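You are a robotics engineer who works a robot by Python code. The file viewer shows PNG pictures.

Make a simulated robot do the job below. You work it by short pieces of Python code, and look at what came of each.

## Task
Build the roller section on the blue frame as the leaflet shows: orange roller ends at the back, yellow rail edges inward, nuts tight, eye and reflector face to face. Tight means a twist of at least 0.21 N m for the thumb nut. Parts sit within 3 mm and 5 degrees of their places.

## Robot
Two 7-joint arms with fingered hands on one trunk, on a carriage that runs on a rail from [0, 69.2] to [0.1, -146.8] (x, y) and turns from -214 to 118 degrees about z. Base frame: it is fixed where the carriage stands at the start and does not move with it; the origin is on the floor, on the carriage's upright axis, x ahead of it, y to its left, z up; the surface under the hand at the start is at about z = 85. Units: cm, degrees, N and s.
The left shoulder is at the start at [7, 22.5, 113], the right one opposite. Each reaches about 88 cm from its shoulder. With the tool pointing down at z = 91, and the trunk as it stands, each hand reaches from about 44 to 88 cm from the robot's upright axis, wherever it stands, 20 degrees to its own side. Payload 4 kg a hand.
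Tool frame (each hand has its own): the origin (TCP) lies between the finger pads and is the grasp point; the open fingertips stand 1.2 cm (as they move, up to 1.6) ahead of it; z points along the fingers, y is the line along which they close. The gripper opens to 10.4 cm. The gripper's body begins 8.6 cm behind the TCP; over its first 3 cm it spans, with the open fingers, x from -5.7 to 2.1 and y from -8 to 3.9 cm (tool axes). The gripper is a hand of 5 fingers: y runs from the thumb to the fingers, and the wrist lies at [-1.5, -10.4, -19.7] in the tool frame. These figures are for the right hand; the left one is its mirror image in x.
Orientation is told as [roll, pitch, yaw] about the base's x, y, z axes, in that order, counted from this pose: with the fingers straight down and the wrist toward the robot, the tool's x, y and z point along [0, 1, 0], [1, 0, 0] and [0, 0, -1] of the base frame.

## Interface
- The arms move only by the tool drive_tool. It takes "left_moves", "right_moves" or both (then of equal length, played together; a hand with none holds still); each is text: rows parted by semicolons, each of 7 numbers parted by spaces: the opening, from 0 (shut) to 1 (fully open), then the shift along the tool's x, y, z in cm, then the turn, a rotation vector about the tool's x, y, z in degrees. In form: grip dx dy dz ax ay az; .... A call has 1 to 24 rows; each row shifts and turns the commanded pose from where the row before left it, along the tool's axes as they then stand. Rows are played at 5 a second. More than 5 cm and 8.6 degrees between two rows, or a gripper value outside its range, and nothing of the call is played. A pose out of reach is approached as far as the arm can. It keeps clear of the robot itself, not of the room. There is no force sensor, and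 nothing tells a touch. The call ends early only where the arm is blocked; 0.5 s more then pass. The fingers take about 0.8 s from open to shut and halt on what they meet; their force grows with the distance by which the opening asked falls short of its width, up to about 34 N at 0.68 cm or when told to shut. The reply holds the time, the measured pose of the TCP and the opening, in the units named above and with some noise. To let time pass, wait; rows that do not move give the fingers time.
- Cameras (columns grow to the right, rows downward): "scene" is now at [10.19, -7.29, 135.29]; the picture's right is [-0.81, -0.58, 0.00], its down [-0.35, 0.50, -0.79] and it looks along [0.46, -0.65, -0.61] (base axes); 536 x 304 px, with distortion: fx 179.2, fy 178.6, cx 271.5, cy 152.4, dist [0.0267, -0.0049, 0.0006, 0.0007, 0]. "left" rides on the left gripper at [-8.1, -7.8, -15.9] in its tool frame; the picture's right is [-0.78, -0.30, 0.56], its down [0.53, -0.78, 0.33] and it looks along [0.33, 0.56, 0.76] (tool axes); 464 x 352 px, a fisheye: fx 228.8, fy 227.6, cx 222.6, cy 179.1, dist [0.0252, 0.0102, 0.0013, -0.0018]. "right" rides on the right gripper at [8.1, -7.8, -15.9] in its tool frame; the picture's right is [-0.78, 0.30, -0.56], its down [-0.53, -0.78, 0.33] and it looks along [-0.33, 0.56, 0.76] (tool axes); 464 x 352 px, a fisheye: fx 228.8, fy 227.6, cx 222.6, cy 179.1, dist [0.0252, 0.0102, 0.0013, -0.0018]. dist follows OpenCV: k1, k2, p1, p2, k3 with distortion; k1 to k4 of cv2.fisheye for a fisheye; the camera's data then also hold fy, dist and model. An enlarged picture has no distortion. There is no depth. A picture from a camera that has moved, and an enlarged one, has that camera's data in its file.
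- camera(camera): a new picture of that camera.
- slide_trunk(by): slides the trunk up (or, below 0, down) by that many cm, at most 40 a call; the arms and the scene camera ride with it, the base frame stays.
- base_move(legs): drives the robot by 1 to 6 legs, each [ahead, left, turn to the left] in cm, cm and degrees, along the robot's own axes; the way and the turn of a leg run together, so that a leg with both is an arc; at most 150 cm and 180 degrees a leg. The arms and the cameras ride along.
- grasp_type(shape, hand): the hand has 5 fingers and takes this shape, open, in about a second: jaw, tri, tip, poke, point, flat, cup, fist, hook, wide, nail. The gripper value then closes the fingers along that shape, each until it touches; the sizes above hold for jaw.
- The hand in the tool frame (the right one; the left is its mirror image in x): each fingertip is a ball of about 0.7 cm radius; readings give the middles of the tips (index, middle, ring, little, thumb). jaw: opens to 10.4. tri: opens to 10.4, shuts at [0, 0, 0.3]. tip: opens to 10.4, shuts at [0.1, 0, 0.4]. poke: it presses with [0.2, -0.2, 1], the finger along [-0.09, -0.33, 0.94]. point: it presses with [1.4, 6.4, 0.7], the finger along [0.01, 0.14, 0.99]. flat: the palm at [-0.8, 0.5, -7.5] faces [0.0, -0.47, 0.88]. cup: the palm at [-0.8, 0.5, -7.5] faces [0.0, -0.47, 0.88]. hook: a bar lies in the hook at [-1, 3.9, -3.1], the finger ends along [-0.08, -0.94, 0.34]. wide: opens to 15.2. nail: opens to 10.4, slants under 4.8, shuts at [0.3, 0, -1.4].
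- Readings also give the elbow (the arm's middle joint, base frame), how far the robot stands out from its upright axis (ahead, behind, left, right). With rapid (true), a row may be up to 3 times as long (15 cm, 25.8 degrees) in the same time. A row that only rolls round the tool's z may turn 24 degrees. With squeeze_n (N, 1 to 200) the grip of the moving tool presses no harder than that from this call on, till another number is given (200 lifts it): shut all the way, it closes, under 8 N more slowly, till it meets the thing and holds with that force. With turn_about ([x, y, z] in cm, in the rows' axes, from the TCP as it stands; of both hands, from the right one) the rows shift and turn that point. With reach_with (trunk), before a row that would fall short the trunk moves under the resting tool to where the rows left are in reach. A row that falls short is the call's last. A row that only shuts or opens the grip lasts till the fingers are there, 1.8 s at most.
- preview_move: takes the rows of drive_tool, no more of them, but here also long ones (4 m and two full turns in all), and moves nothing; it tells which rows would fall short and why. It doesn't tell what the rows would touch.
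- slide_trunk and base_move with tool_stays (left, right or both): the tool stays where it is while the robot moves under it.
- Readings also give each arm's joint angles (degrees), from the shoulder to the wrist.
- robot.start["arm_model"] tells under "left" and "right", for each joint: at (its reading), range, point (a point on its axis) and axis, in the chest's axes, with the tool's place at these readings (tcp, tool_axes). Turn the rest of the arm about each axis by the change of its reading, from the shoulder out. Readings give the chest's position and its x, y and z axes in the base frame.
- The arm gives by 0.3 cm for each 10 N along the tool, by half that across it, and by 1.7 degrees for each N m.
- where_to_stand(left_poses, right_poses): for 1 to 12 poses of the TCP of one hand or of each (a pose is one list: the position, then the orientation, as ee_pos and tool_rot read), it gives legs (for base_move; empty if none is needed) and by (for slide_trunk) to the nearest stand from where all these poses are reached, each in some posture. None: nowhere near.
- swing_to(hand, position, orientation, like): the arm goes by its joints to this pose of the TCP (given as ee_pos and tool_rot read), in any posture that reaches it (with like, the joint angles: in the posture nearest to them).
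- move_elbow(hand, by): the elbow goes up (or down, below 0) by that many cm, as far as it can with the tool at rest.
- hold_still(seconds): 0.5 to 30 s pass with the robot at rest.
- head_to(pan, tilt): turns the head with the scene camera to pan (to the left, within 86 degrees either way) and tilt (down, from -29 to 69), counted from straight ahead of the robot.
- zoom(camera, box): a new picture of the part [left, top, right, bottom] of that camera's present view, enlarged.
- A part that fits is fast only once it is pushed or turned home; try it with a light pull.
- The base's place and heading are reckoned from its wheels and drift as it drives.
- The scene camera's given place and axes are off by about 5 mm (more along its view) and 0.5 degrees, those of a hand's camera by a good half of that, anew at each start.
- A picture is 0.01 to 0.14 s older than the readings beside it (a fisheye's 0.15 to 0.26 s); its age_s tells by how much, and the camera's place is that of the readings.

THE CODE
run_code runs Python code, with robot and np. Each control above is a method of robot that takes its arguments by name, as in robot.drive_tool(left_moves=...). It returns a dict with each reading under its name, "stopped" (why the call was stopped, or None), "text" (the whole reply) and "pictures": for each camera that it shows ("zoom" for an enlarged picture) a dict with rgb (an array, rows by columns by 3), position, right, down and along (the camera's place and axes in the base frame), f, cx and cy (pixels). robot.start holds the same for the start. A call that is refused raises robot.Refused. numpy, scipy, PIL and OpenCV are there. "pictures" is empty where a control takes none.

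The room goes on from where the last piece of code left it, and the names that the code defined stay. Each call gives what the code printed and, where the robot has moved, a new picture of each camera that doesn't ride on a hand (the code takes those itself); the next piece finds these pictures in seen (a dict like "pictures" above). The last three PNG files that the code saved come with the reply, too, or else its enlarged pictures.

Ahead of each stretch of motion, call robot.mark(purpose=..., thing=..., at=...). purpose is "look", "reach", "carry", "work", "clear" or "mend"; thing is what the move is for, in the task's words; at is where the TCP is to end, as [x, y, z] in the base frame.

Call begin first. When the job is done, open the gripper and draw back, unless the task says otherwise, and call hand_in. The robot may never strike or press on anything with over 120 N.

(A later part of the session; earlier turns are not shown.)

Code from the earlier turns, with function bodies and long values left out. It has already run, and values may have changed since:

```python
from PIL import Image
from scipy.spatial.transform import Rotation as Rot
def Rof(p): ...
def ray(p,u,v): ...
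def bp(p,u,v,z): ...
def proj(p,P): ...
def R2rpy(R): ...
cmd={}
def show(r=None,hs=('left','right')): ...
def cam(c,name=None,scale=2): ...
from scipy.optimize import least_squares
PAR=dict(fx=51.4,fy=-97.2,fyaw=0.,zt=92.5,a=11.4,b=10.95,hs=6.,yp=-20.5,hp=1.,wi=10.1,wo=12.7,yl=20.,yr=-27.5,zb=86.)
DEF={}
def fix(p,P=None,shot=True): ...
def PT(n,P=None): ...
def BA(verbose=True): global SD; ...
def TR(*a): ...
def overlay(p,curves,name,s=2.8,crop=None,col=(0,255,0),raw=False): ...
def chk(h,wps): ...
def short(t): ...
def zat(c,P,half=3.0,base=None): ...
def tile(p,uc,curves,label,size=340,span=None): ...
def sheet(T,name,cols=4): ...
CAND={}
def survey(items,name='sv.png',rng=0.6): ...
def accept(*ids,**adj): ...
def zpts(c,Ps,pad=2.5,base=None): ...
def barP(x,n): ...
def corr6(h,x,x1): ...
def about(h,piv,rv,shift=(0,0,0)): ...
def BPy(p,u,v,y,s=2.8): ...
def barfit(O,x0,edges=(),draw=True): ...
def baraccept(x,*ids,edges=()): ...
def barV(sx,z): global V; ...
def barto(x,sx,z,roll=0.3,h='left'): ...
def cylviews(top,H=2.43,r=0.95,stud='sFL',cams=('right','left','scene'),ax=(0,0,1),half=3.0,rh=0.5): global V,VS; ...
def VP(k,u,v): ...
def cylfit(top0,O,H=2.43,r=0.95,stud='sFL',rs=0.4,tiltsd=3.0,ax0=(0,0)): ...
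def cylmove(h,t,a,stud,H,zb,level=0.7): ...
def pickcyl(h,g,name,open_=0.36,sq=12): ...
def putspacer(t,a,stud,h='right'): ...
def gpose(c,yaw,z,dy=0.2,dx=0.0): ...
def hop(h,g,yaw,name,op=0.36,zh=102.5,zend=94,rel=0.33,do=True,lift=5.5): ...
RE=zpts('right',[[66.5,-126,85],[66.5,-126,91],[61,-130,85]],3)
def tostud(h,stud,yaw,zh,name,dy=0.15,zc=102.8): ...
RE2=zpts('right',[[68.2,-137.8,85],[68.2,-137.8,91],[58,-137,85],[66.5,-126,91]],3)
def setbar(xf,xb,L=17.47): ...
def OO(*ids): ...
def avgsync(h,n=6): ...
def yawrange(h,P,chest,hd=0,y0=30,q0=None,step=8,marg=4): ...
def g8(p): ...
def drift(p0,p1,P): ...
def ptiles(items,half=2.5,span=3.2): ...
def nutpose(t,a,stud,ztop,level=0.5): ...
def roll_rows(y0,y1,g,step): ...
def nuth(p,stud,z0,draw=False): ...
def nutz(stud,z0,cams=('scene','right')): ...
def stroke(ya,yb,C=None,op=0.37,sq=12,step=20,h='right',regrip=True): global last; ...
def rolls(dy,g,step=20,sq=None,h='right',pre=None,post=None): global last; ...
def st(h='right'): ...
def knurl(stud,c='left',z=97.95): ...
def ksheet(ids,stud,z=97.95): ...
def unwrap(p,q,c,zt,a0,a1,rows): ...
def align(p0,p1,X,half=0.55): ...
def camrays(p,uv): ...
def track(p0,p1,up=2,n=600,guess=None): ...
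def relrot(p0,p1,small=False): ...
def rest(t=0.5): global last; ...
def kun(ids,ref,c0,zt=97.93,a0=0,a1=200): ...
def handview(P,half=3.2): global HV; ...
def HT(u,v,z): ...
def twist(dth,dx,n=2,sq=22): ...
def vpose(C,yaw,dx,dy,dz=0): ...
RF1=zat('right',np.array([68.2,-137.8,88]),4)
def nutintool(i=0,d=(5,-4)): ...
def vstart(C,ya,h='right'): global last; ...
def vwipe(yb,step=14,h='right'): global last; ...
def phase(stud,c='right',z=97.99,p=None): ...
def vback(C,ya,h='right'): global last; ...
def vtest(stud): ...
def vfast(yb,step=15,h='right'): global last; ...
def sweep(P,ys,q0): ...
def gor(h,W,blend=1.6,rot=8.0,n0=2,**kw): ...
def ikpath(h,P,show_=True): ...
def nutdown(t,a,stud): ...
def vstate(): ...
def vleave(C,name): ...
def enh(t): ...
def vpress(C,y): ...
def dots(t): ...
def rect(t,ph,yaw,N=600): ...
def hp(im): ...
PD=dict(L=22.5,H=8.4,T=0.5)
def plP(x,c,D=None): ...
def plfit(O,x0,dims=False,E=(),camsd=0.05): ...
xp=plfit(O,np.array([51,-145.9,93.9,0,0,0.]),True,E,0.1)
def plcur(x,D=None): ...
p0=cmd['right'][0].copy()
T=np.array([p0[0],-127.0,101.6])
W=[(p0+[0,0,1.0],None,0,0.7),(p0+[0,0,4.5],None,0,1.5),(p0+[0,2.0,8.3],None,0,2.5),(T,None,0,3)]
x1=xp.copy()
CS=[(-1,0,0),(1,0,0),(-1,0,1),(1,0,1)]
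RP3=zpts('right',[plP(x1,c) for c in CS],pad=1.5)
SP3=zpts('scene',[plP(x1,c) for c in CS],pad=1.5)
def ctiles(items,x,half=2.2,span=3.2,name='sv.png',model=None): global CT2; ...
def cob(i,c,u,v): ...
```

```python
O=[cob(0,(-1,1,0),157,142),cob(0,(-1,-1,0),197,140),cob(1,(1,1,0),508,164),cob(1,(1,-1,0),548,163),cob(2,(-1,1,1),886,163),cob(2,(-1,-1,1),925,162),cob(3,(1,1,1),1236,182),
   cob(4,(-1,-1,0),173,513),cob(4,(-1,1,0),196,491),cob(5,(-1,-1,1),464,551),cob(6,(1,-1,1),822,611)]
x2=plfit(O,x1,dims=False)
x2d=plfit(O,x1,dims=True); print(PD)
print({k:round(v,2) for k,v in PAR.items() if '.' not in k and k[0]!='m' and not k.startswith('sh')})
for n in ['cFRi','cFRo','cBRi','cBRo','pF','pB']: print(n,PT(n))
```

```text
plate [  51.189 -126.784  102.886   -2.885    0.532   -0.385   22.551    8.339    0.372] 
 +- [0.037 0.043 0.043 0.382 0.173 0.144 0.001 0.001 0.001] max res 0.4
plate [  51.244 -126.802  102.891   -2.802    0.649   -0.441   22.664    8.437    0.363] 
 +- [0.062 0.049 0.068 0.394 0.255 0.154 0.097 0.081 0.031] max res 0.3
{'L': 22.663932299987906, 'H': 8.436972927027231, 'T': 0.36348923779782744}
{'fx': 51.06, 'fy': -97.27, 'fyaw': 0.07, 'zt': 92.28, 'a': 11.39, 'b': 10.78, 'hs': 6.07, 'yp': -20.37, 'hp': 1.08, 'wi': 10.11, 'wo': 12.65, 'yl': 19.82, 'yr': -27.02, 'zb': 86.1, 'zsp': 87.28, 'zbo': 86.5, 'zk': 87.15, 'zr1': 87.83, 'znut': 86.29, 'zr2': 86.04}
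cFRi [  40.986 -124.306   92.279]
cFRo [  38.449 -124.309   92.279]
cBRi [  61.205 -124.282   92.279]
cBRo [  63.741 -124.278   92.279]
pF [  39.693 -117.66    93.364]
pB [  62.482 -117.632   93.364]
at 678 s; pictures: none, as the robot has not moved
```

```python
def slotc(sx,y0=-122.4,w=0.73,xe=11.47,z=92.279):
    pts=np.array([[51.09+sx*10.11,y0-w/2,z],[51.09+sx*xe,y0-w/2,z],[51.09+sx*xe,y0+w/2,z],[51.09+sx*10.11,y0+w/2,z]])
    return pts
b=cam('scene'); ims=[]
SZ={}
for sx in (-1,1):
    p=zat('scene',np.array([51.09+sx*11.0,-122.4,92.0]),2.5,base=b); SZ[sx]=p
    ims.append(overlay(p,[slotc(sx)],None,2))
Image.fromarray(np.vstack(ims)).save('a.png')
Image.fromarray(np.vstack([overlay(SZ[s],[],None,2) for s in (-1,1)])).save('b.png')
```

```text
at 678 s; pictures: a.png, b.png
```

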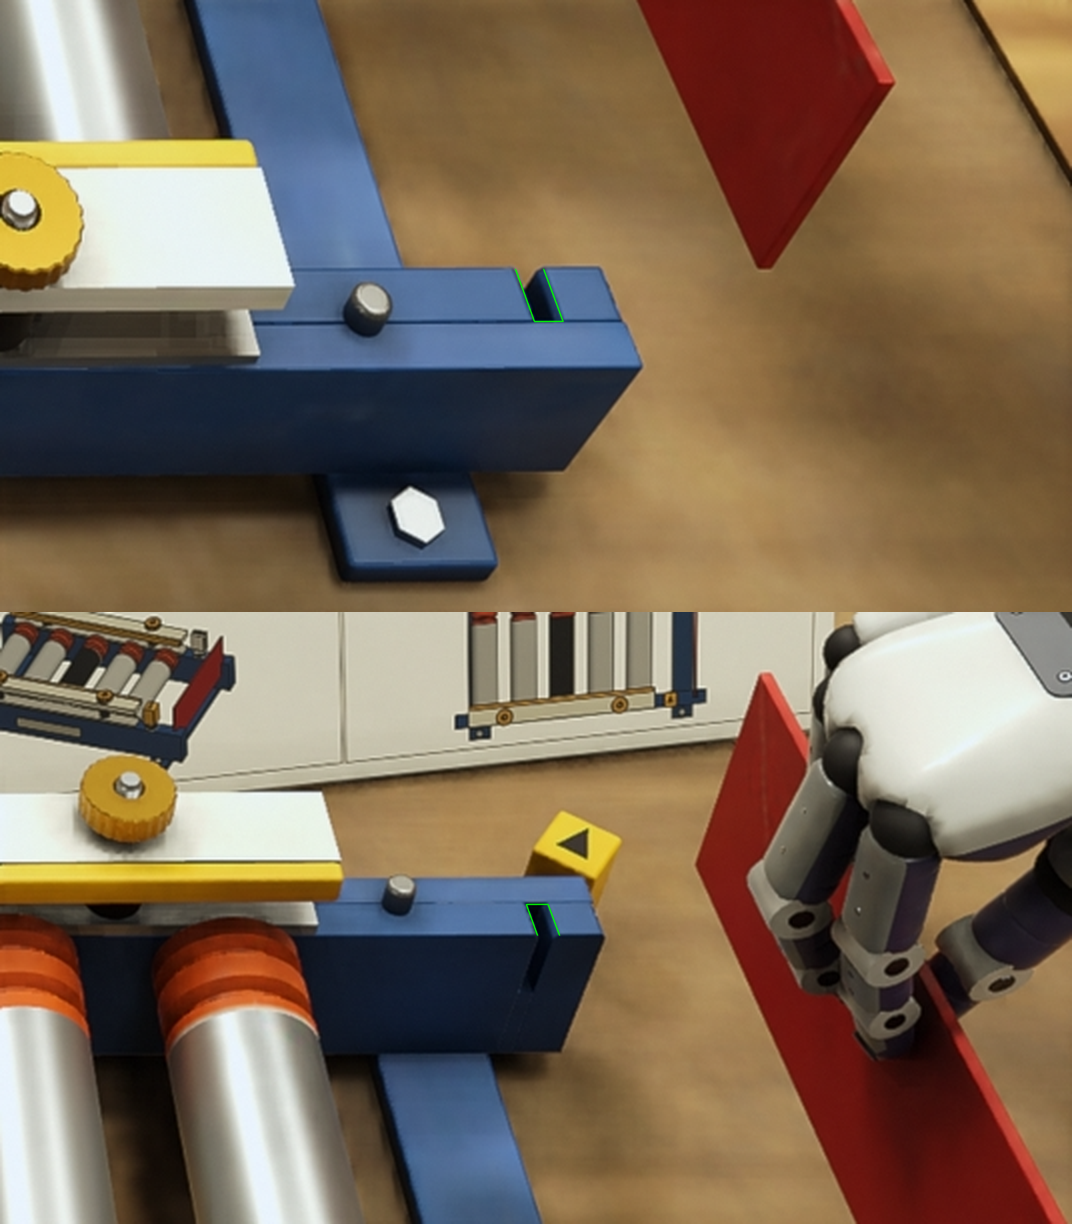

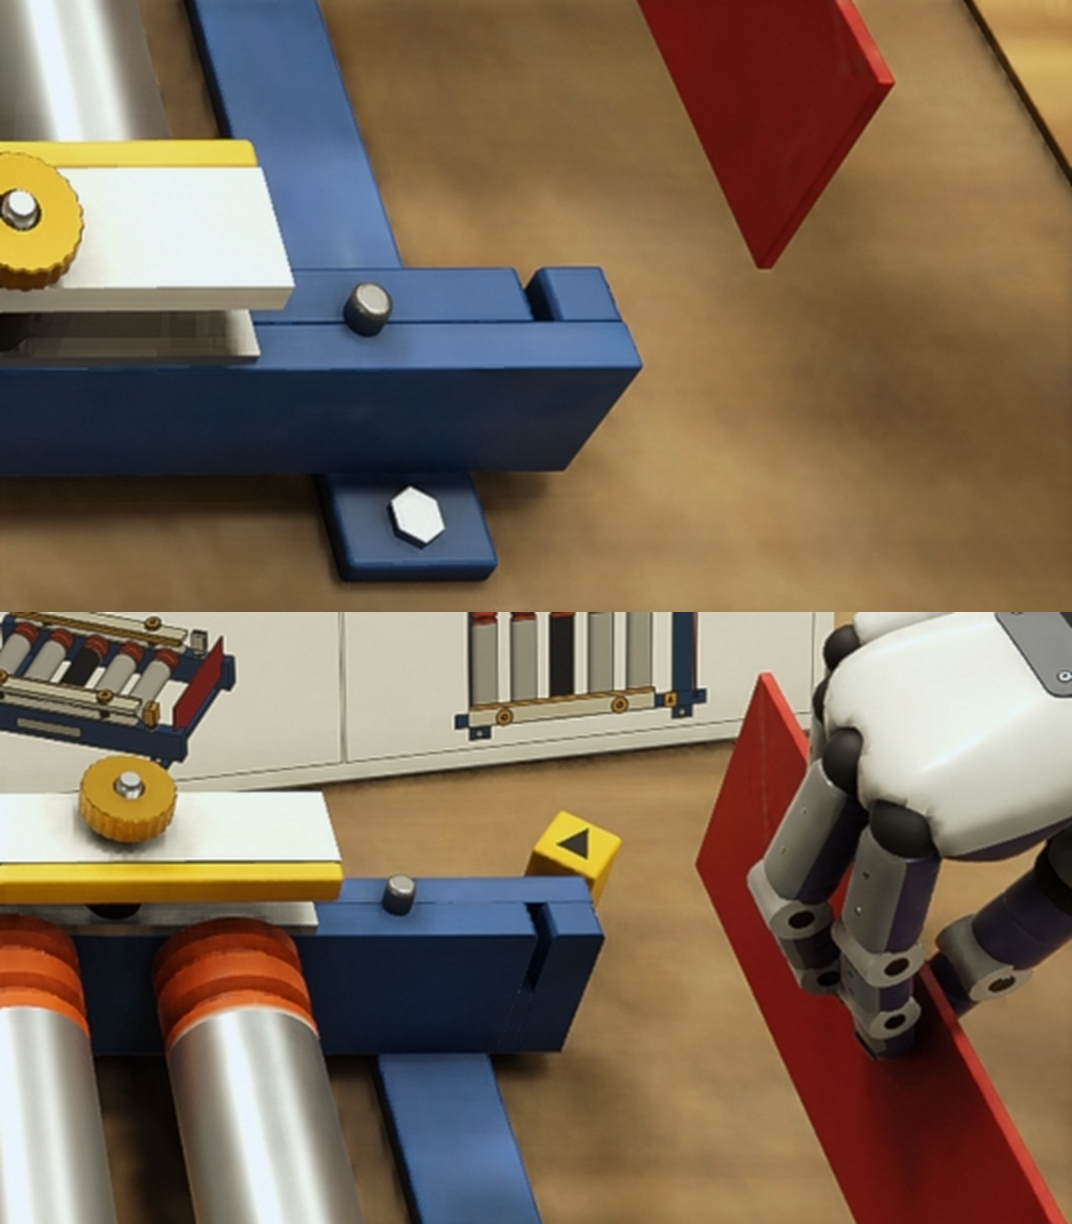

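```python
PD.update(L=22.6,H=8.4,T=0.38)
x2=plfit(O,x1)
xt=np.array([51.09,-122.40,92.28+0.4+PD['H'],0,0,0.07])
T,r=corr6('right',x2,xt); print(T,r)
W=[(T+[0,-0.3,0.9],r,0,2),(T,r,0,0.6)]
chk('right',W)
robot.mark(purpose='carry',thing='red end-stop plate',at=T.tolist())
gor('right',W); show(hs=['right']); st()
survey({'scene':['pF','pB','sFR','sBR'],'right':['sFR']},name='b.png')
CAND0=dict(CAND)
ctiles({'scene':CS,'right':[CS[0],CS[2],CS[3]]},xt)
```

```text
plate [  51.211 -126.79   102.899   -2.854    0.567   -0.408   22.6      8.4      0.38 ] 
 +- [0.035 0.042 0.041 0.362 0.168 0.134 0.001 0.001 0.001] max res 0.5
[  50.543 -122.55    99.767] [-0.599 -2.847 90.729]
right [50.91, -122.28, 99.68] [-0.4, -2.8, 90.8] gap 0.0 J [76.0, 62.0, -80.0, 93.0, 120.0, -70.0, -69.0] elb [24.0, -148.0, 120.0]
t 680.1 base [-0.12, -96.33, -0.7] chest [0.12, -95.98, 124.57]
yaw 90.72853254413901 lag [ 0.37  0.27 -0.09] [ 0.41  0.05 -0.1 ] rot [-0.4  -2.8   0.07] [-0.36 -2.75  0.19] gap 0.0 [[0.79, 0.51, 0.35], [-1.07, 0.49, 0.41], [-0.02, -0.79, 0.28]]
0 scene pF off [-0.004 -0.003] score 9.0
1 scene pB off [-0.041  0.015] score 7.8
2 scene sFR off [-0.01  -0.008] score 10.3
3 scene sBR off [ 0.012 -0.012] score 8.4
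4 right sFR off [ 0.25  -0.767] score 6.0
at 680 s; pictures: scene, b.png, sv.png
```

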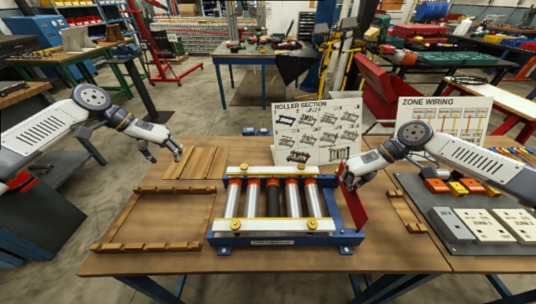

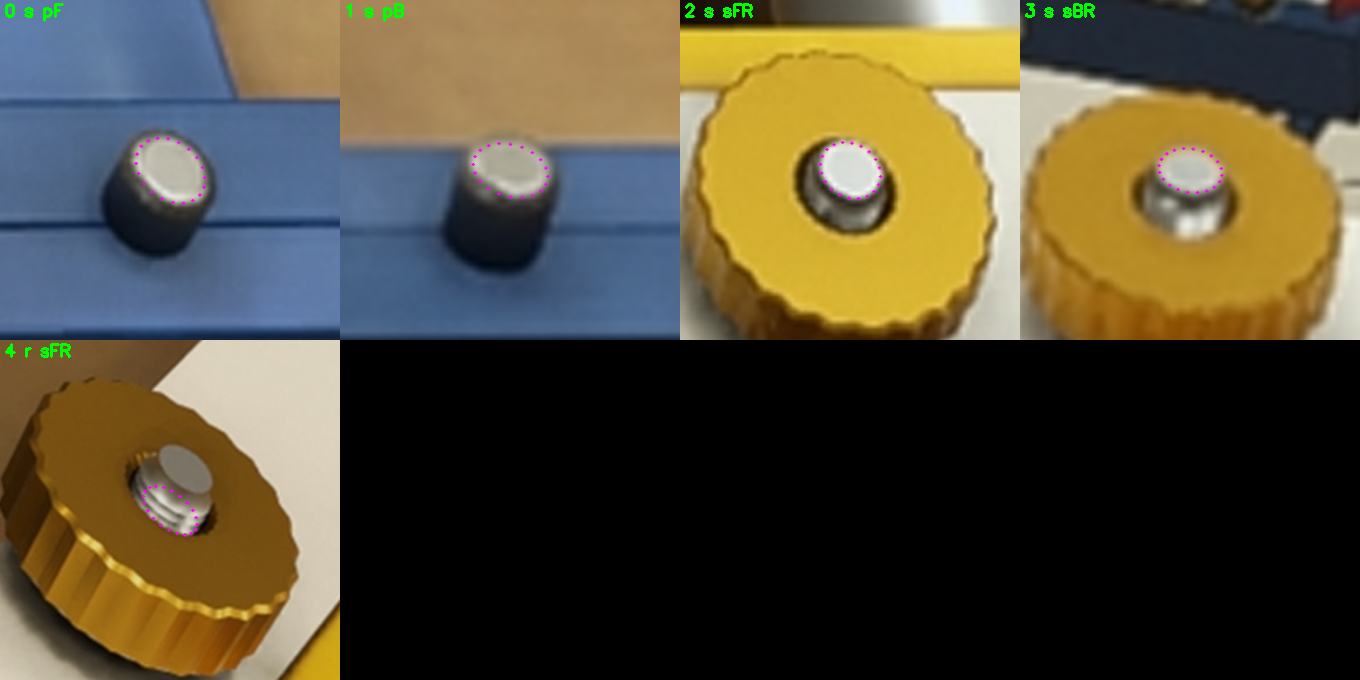

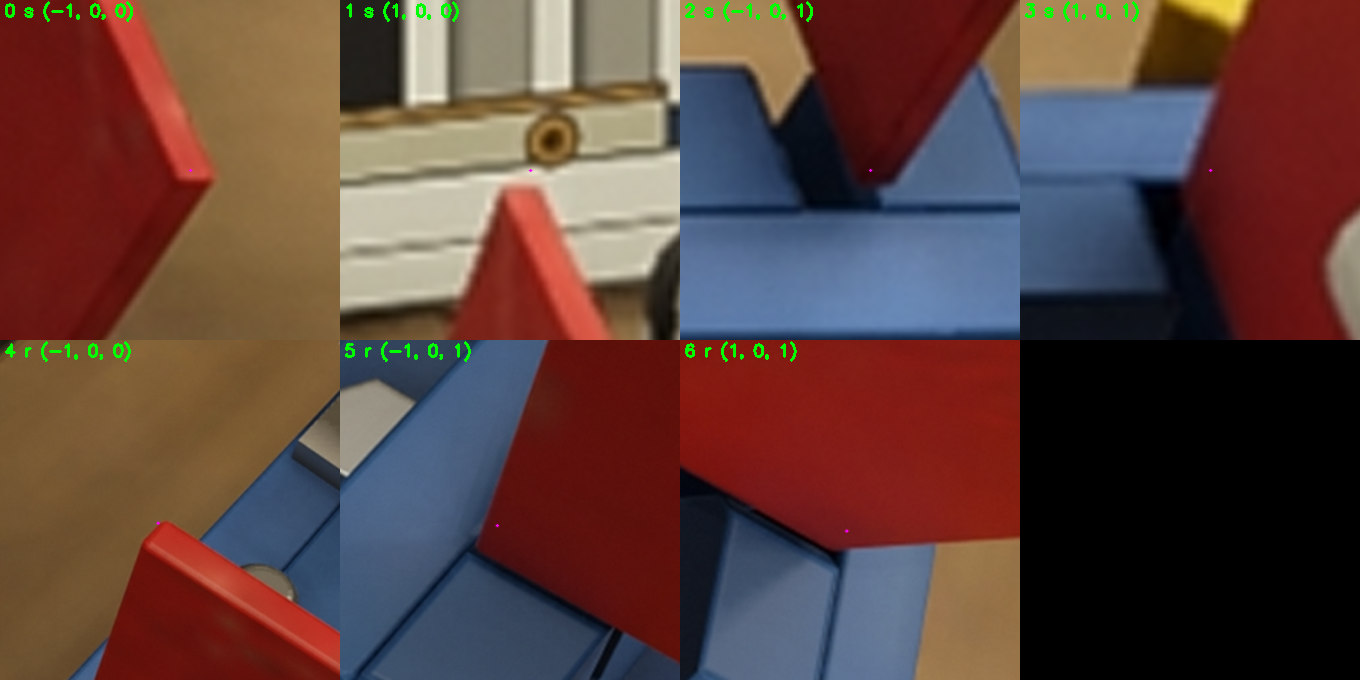

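```python
CAND.clear(); CAND.update(CAND0); accept(0,1,2,3,(4,15,-41))
O=[cob(0,(-1,1,0),177,181),cob(0,(-1,-1,0),215,178),cob(1,(1,1,0),502,186),cob(1,(1,-1,0),540,186),cob(2,(-1,1,1),853,184),cob(2,(-1,-1,1),890,183),cob(3,(1,1,1),1183,197),
   cob(4,(-1,-1,0),143,542),cob(4,(-1,1,0),165,520),cob(5,(-1,-1,1),476,546),cob(6,(1,-1,1),838,550)]
sl=[cob(5,0,468,549),cob(6,0,841,565)]
ptiles({'right':['cFRo','cFRi','cBRo','cBRi']})
```

```text
at 680 s; pictures: sv.png
```

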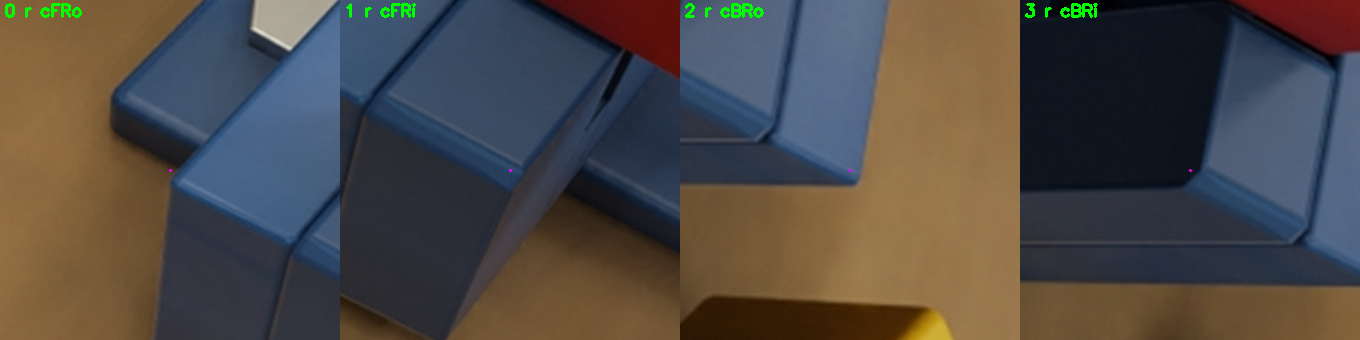

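```python
accept((0,0,10),(2,9,14)); BA(False)
x3=plfit(O,xt)
for c,p,u,v,s in sl: print('slot corner',bp(fix(p),u,v,92.25))
for c in [(-1,-1,1),(-1,1,1),(1,-1,1),(1,1,1)]: print(c,plP(x3,c))
```

```text
plate [  51.035 -122.576  100.972    0.223    0.287    0.288   22.6      8.4      0.38 ] 
 +- [0.036 0.041 0.043 0.363 0.18  0.134 0.001 0.001 0.001] max res 0.6
slot corner [  39.619 -122.706   92.25 ]
slot corner [  62.654 -122.651   92.25 ]
(-1, -1, 1) [  39.694 -122.79    92.628]
(-1, 1, 1) [  39.692 -122.41    92.629]
(1, -1, 1) [  62.294 -122.676   92.514]
(1, 1, 1) [  62.292 -122.297   92.516]
at 680 s; pictures: none, as the robot has not moved
```

```python
xt=np.array([51.11,-122.37,x3[2]-0.03,0,0,0.1])
T,r=corr6('right',x3,xt); print(T,r)
robot.mark(purpose='carry',thing='red end-stop plate',at=(T-[0,0,3.1]).tolist())
gor('right',[(T,r,0,0.3),(T-[0,0,0.02],r,0,0.3),(T-[0,0,0.9],r,0,0.3)],blend=0.05,n0=2); show(hs=['right']); st()
xt2=xt.copy(); xt2[2]-=0.9
ctiles({'scene':CS,'right':[CS[0],CS[2],CS[3]]},xt2)
```

```text
[  50.624 -122.347   99.734] [-0.885 -2.622 90.555]
right [50.96, -122.21, 98.88] [-0.8, -2.3, 91.0] gap 0.0 J [75.0, 62.0, -80.0, 93.0, 118.0, -69.0, -69.0] elb [24.0, -148.0, 120.0]
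t 681.4 base [-0.12, -96.33, -0.7] chest [0.12, -95.98, 124.57]
yaw 90.55459048952987 lag [0.34 0.14 0.05] [ 0.22  0.15 -0.11] rot [-0.8  -2.3   0.45] [-0.74 -2.35  0.4 ] gap 0.0 [[0.79, 0.51, 0.35], [-1.07, 0.49, 0.41], [-0.05, -0.74, 0.35]]
at 681 s; pictures: scene, sv.png
```

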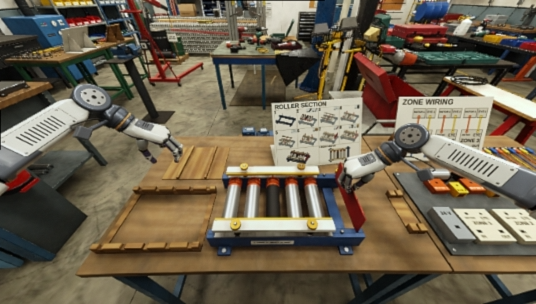

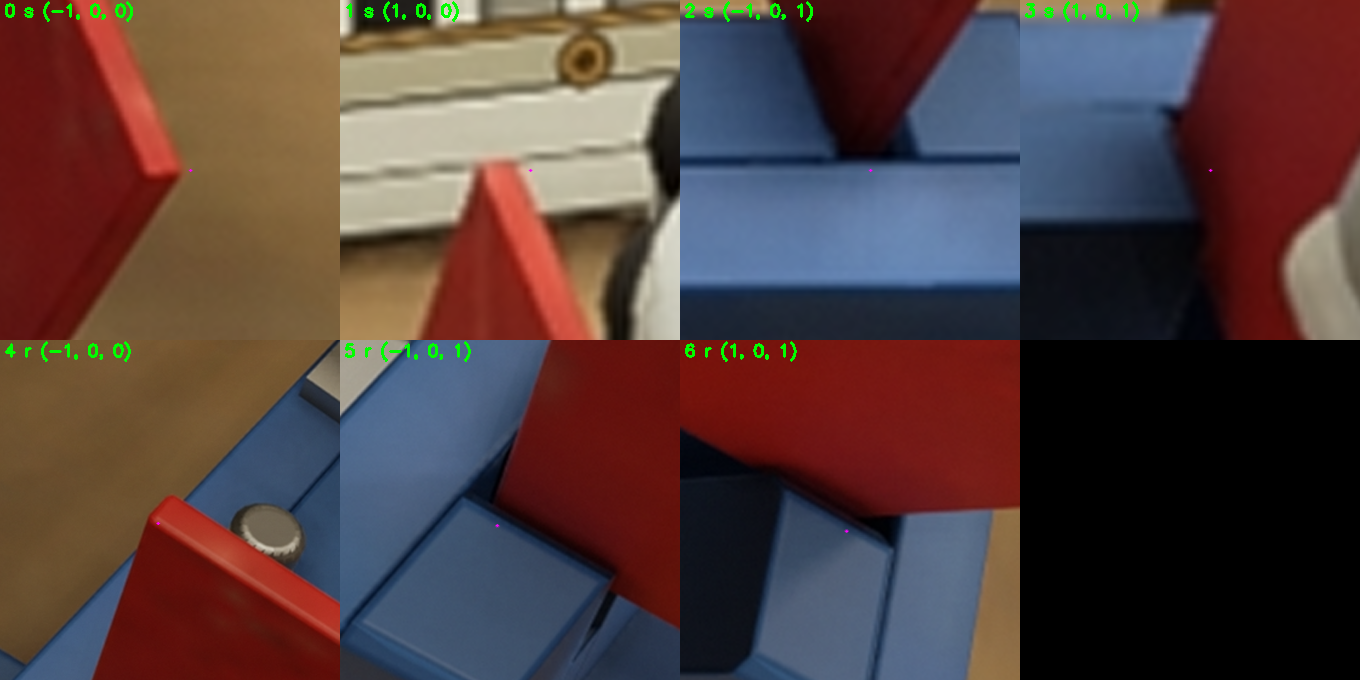

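```python
p0=cmd['right'][0].copy(); r=R2rpy(cmd['right'][1]); r[2]-=0.25
gor('right',[(p0+[0,-0.08,-0.5],r,0,0.5),(p0+[0,-0.08,-2.3],r,0,0.5)],blend=0.1,n0=2); show(hs=['right']); st()
xt3=xt2.copy(); xt3[2]=89.45+8.4
ctiles({'scene':CS,'right':[CS[0],CS[2],CS[3]]},xt3)
```

```text
right [50.98, -122.08, 96.46] [-0.8, -2.4, 90.4] gap 0.0 J [72.0, 62.0, -80.0, 92.0, 118.0, -66.0, -70.0] elb [24.0, -148.0, 120.0]
t 682.9 base [-0.12, -96.33, -0.7] chest [0.12, -95.97, 124.57]
yaw 90.30459048952986 lag [ 0.36  0.35 -0.07] [ 0.59  0.12 -0.04] rot [-0.8 -2.4  0.1] [-0.81 -2.23  0.02] gap 0.0 [[0.83, 0.46, 0.36], [-1.07, 0.49, 0.41], [-0.05, -0.74, 0.35]]
at 683 s; pictures: scene, sv.png
```

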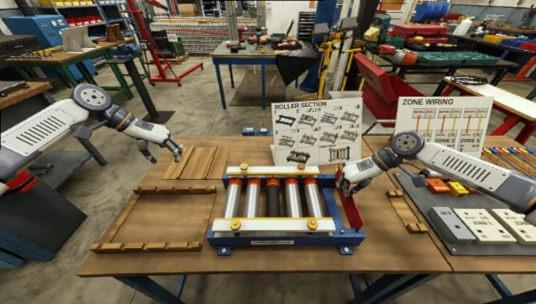

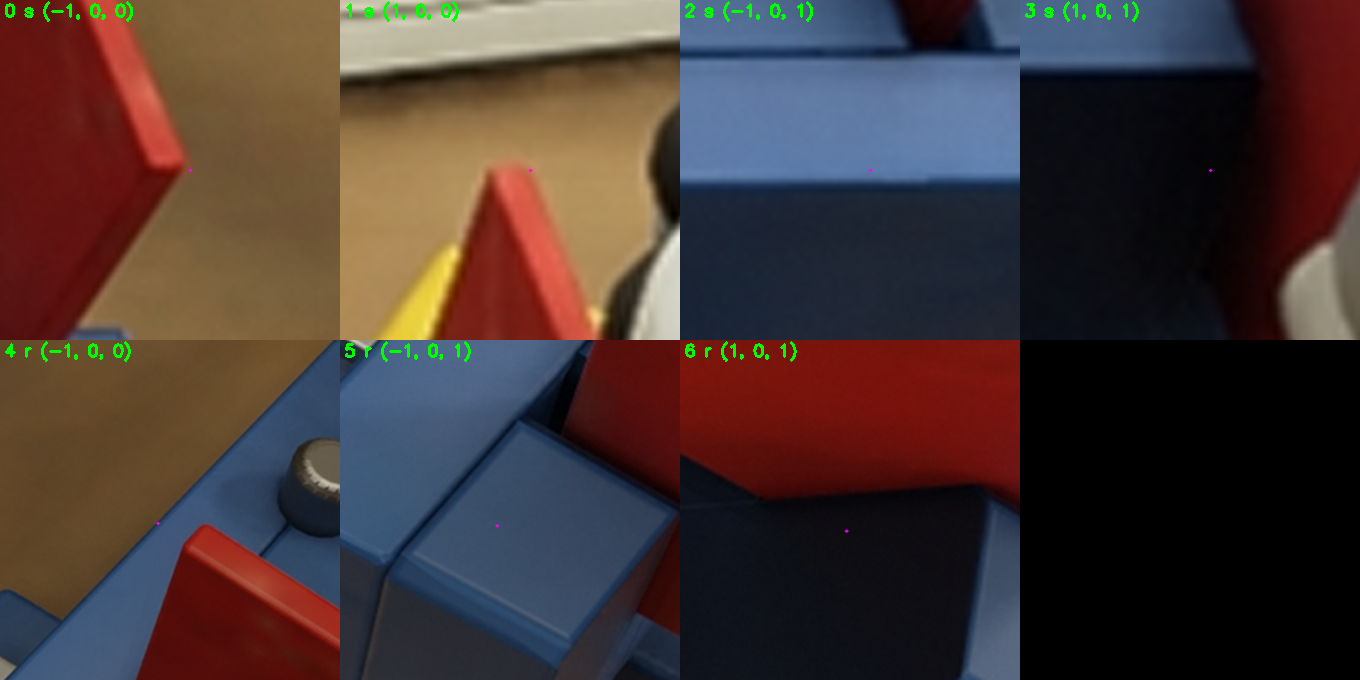

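```python
p=zat('right',np.array([61.2,-122.4,89.45]),2.5); q=zat('right',np.array([41.0,-122.4,89.45]),2.5)
def enh(p,g=0.55,s=1.5):
    im=(255*(p['rgb']/255.)**g).astype(np.uint8); return np.array(Image.fromarray(im).resize((int(im.shape[1]*s),int(im.shape[0]*s)),Image.LANCZOS))
Image.fromarray(np.hstack([enh(p),enh(q)])).save('a.png')
s=zat('scene',np.array([61.2,-122.4,89.45]),2.5); Image.fromarray(enh(s,s=2)).save('b.png')
```

```text
at 683 s; pictures: a.png, b.png
```

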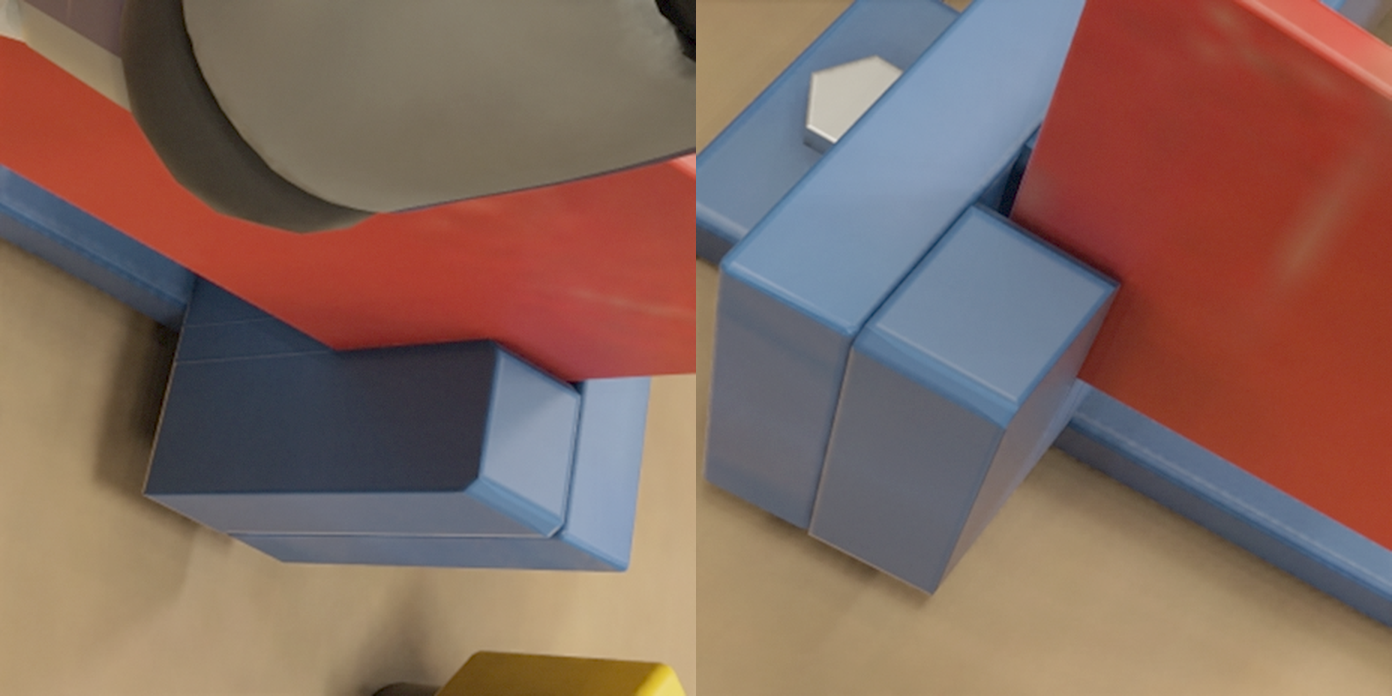

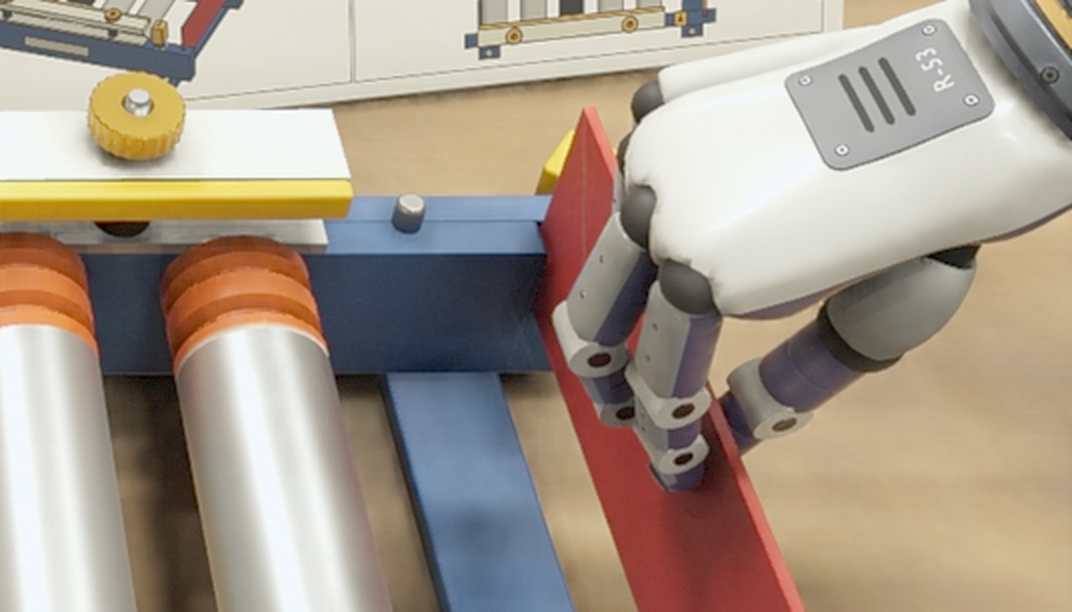

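```python
E1=zat('right',np.array([66.5,-126.2,88]),4.0); F1=zat('right',np.array([68.2,-137.8,88]),4.0); F2=zat('scene',np.array([68.2,-137.8,88]),4.0)
Image.fromarray(np.hstack([enh(E1,0.7),enh(F1,0.7)])).save('a.png')
Image.fromarray(enh(F2,0.7,2)).save('b.png')
ims=[enh(x,0.8,1.0) for x in (RE,RE2,RF1)]; print([i.shape for i in ims])
H=max(i.shape[0] for i in ims); Image.fromarray(np.hstack([np.pad(i,((0,H-i.shape[0]),(0,0),(0,0))) for i in ims])).save('c.png')
for x in (RE,RE2,RF1,E1,F1,F2): print(x['cam'],np.round(x['position'],1),x['f'])
```

```text
Traceback (most recent call last):
  File "code276", line 2, in <module>
    Image.fromarray(np.hstack([enh(E1,0.7),enh(F1,0.7)])).save('a.png')
                                           ~~~^^^^^^^^
  File "code275", line 3, in enh
    im=(255*(p['rgb']/255.)**g).astype(np.uint8); return np.array(Image.fromarray(im).resize((int(im.shape[1]*s),int(im.shape[0]*s)),Image.LANCZOS))
             ~^^^^^^^
TypeError: 'NoneType' object is not subscriptable
at 683 s; pictures: 1795_zoom.png, 1798_zoom.png
```

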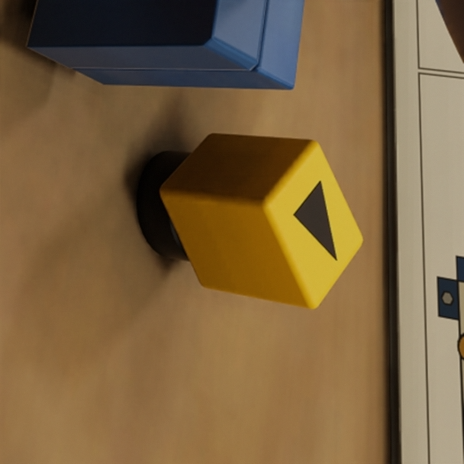

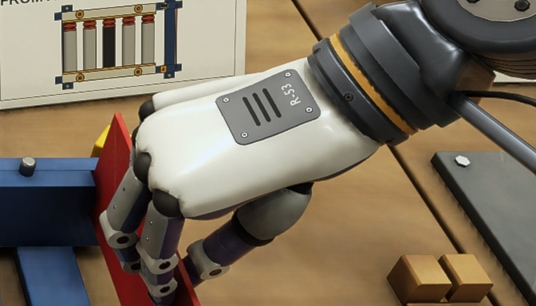

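```python
ims=[enh(x,0.8,1.0) for x in (RE,RE2,RF1)]; print([i.shape for i in ims])
H=max(i.shape[0] for i in ims); Image.fromarray(np.hstack([np.pad(i,((0,H-i.shape[0]),(0,0),(0,0))) for i in ims])).save('c.png')
for x in (RE,RE2,RF1,E1): print(x['cam'],np.round(x['position'],1),x['f'])
Image.fromarray(enh(E1,0.7,2)).save('a.png')
Image.fromarray(enh(SZ[1],0.7,2)).save('b.png')
```

```text
[(464, 464, 3), (464, 464, 3), (464, 464, 3)]
right [  57.  -119.2  110.1] 795.7
right [  47.2 -134.   111.1] 593.1
right [  55.  -142.5  105.6] 1020.6
right [  43.  -130.8  112. ] 1206.5
at 683 s; pictures: c.png, a.png, b.png
```

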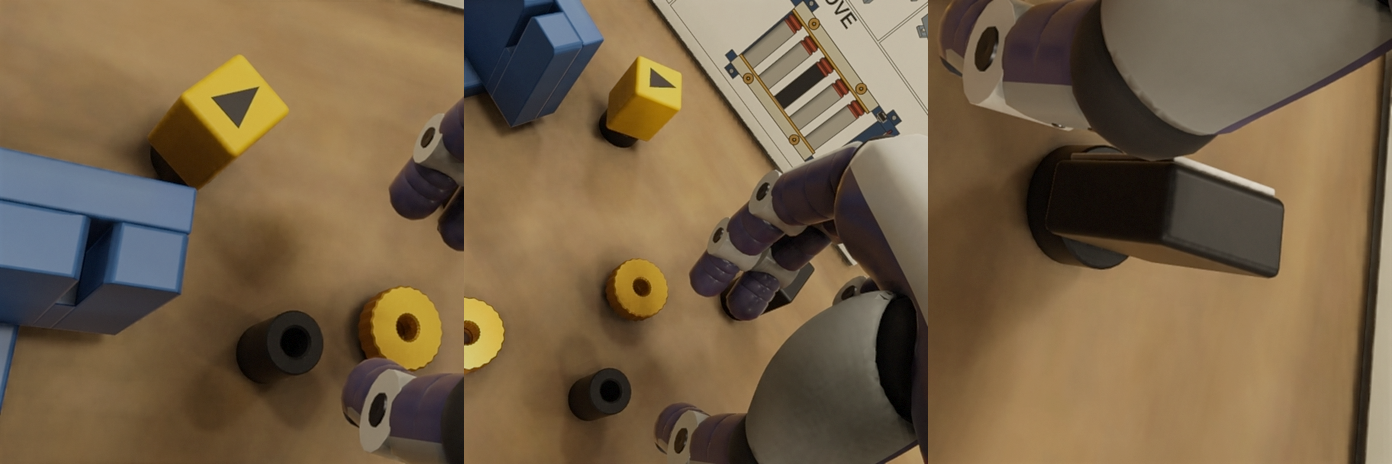

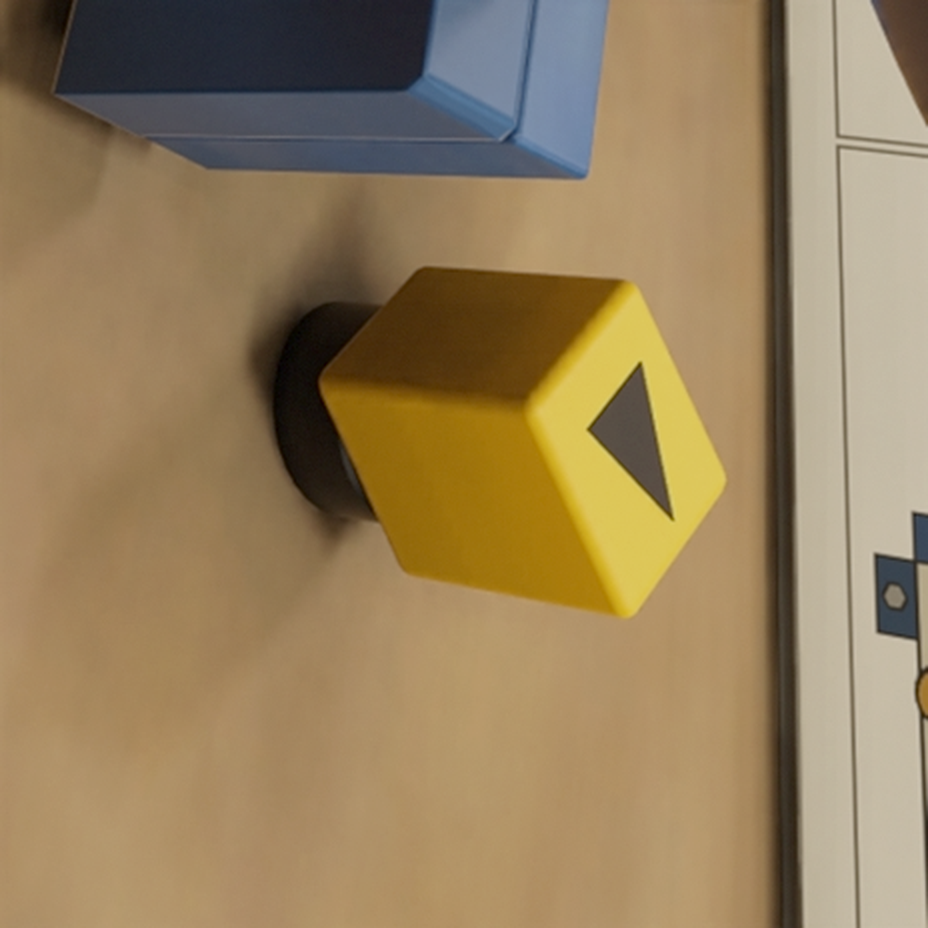

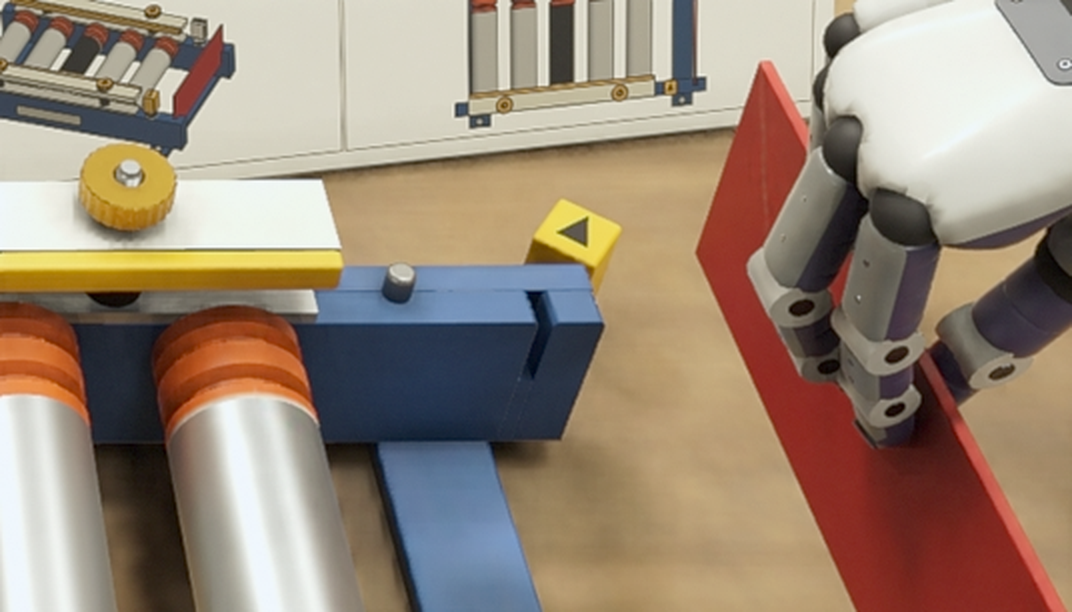

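```python
survey({'right':['pF'],'scene':['pF','pB','sFR','sBR']},name='b.png'); CAND0=dict(CAND)
ptiles({'right':['cFRo','cBRo']})
for nm,obs in dict(tip=[(RE,259,86,1),(RE2,211,86,1),(E1,674,521,2),(SZ[1],586,215,2)],b1=[(RE,211,97,1),(RE2,187,67,1),(E1,641,361,2),(SZ[1],556,234,2)],b2=[(RE,239,128,1),(RE2,186,87,1),(E1,588,430,2),(SZ[1],587,247,2)]).items():
    print(nm,TR(*obs))
```

```text
0 right pF off [ 0.229 -0.056] score 4.8
1 scene pF off [-0.012 -0.001] score 9.0
2 scene pB off [-0.041  0.025] score 8.1
3 scene sFR off [-0.003 -0.002] score 10.2
4 scene sBR off [0.012 0.007] score 8.3
tip (array([  68.377, -126.434,   89.858]), [0.06, 0.11, 0.18, 0.05])
b1 (array([  67.581, -125.076,   89.832]), [0.06, 0.04, 0.17, 0.07])
b2 (array([  66.871, -126.011,   89.816]), [0.07, 0.08, 0.16, 0.03])
at 683 s; pictures: b.png, sv.png
```

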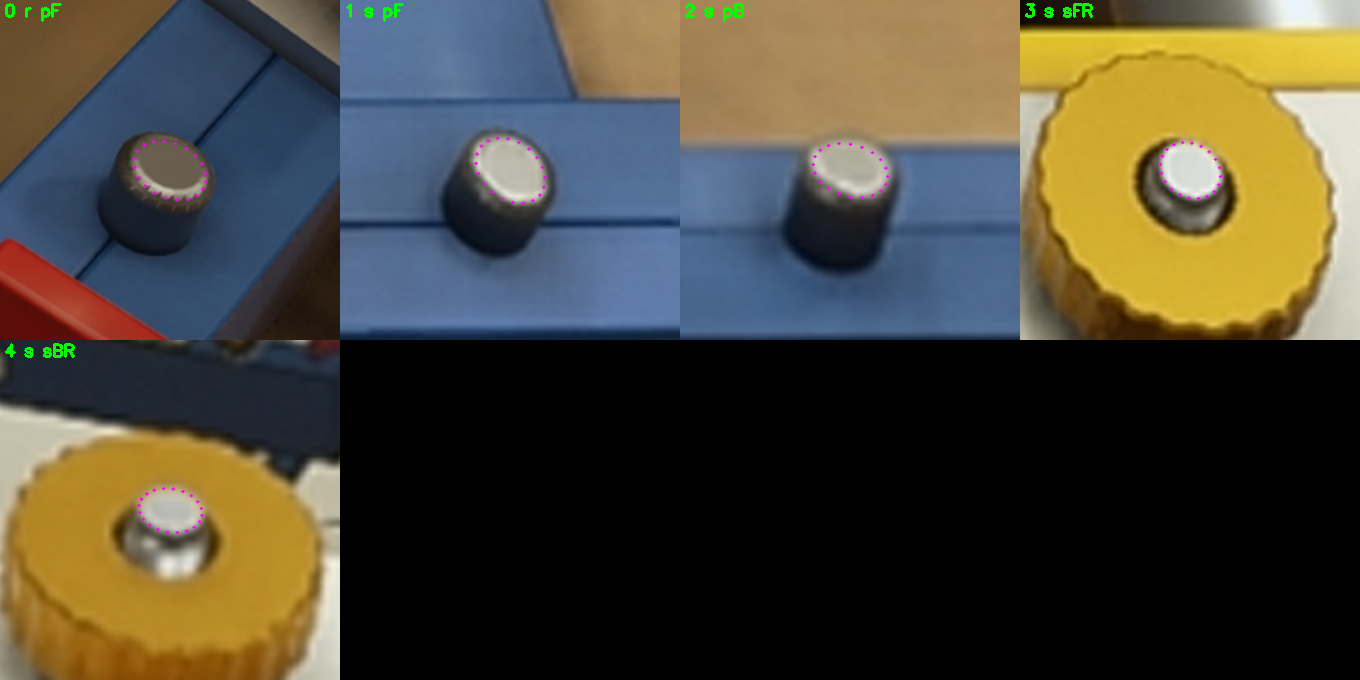

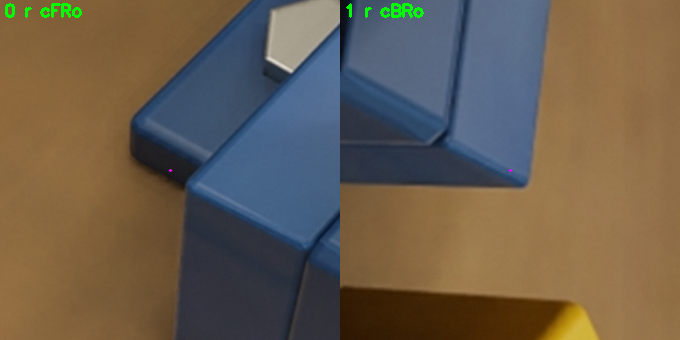

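```python
accept((0,15,15),(1,18,18)); CAND.clear(); CAND.update(CAND0); accept((0,0,-4),1,2,3,4); BA(False)
# generic rigid model fit: points given as function of dims
def mP(x,l): return x[:3]+Rot.from_euler('xyz',x[3:6],degrees=True).apply(l)
def eyeL(n,D):
    if n=='tip': return [D['t1'],0,0]
    if n=='b1': return [D['t0'],D['tw'],0]
    if n=='b2': return [D['t0'],-D['tw'],0]
    return [n[0]*D['L']/2,n[1]*D['W']/2,-n[2]*D['H']]
def mfit(O,x0,D,free=(),flat=False,camsd=0.05,E=(),quiet=False):
    ks=[]; [ks.append(o[1]['shot']) for o in list(O)+list(E) if o[1]['shot'] not in ks]
    RR=[(c,ks.index(p['shot']),fix(p)['position'],ray(fix(p),(u+.5)/s-.5,(v+.5)/s-.5)) for c,p,u,v,s in O]
    EE=[(c,ks.index(p['shot']),fix(p)['position'],ray(fix(p),(u+.5)/s-.5,(v+.5)/s-.5)) for c,p,u,v,s in E]
    nf=len(free)
    def f(x):
        d=dict(D); d.update(zip(free,x[6:6+nf])); o3=x[6+nf:].reshape(-1,3); R=[o3.ravel()/camsd,x[3:5]/(0.01 if flat else 30),x[6:6+nf]-[D[k] for k in free]]
        for c,i,o,w in RR: R.append(np.cross(mP(x,eyeL(c,d))-o-o3[i],w)/(0.02 if isinstance(c,str) else 0.04))
        for (c0,c1),i,o,w in EE:
            A=mP(x,eyeL(c0,d)); n=np.cross(mP(x,eyeL(c1,d))-A,w); R.append([(A-o-o3[i])@n/np.linalg.norm(n)/0.02])
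        return np.concatenate(R)
    s=least_squares(f,np.r_[x0[:6],[D[k] for k in free],np.zeros(3*len(ks))],loss='soft_l1'); x=s.x
    sd=np.sqrt(np.diag(np.linalg.pinv(s.jac.T@s.jac))); D.update(zip(free,map(float,x[6:6+nf])))
    if not quiet: print('pose',x[:6],'+-',sd[:6],'\n',{k:(round(D[k],2),round(float(v),2)) for k,v in zip(free,sd[6:])},'cam',np.round(x[6+nf:],2),'max res %.1f'%np.abs(s.fun[3*len(ks)+2+nf:]).max())
    return x[:6]
ED=dict(L=2.7,W=2.3,H=3.2,t1=0.8,t0=-0.6,tw=0.6,r=1.1,Hb=4.9,ox=0)
OE=[('tip',RE,259,86,1),('tip',RE2,211,86,1),('tip',E1,674,521,2),('tip',SZ[1],586,215,2),('b1',RE,211,97,1),('b1',RE2,187,67,1),('b1',E1,641,361,2),('b1',SZ[1],556,234,2),('b2',RE,239,128,1),('b2',RE2,186,87,1),('b2',E1,588,430,2),('b2',SZ[1],587,247,2),
 ((-1,1,0),E1,634,277,2),((-1,-1,0),E1,530,405,2),((1,-1,0),E1,629,622,2),((1,1,0),E1,730,479,2),((-1,1,1),E1,420,265,2),((-1,-1,1),E1,316,383,2),((1,-1,1),E1,403,573,2),
 ((1,1,0),RE,243,52,1),((1,-1,0),RE,291,110,1),((-1,-1,0),RE,234,157,1),((-1,1,0),RE,181,96,1),
 ((1,1,0),SZ[1],563,197,2),((1,-1,0),SZ[1],623,228,2)]
xe=mfit(OE,np.array([67.7,-125.9,89.83,0,0,-38]),ED,free=('L','W','H','t1','t0','tw'),flat=True,camsd=0.1)
def boxcur(x,D):
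    cs=[(-1,-1),(1,-1),(1,1),(-1,1),(-1,-1)]; C=[]
    for t in (0,1): C.append(np.array([mP(x,eyeL((a,b,t),D)) for a,b in cs]))
    for a,b in cs[:4]: C.append(np.array([mP(x,eyeL((a,b,t),D)) for t in (0,1)]))
    th=np.linspace(0,2*np.pi,40)
    for z in (-D['Hb'],-D.get('Hc',D['H'])): C.append(np.array([mP(x,[D['ox']+D['r']*np.cos(t),D['r']*np.sin(t),z]) for t in th]))
    if 't1' in D: C.append(np.array([mP(x,eyeL(n,D)) for n in ('tip','b1','b2','tip')]))
    return C
ED['Hb']=xe[2]-84.95
Image.fromarray(np.hstack([overlay(E1,boxcur(xe,ED),None,1.6),overlay(RE2,boxcur(xe,ED),None,4,crop=(400,100,1142,842))])).save('a.png')
```

```text
pose [  67.602 -125.852   89.84    -0.      -0.     -38.591] +- [0.117 0.055 0.131 0.01  0.01  0.419] 
 {'L': (2.5, 0.04), 'W': (2.28, 0.03), 'H': (3.63, 0.05), 't1': (0.91, 0.03), 't0': (-0.56, 0.02), 'tw': (0.59, 0.01)} cam [ 0.01 -0.02 -0.02  0.    0.02  0.04  0.01  0.01 -0.   -0.02 -0.01 -0.01] max res 2.8
at 683 s; pictures: a.png
```

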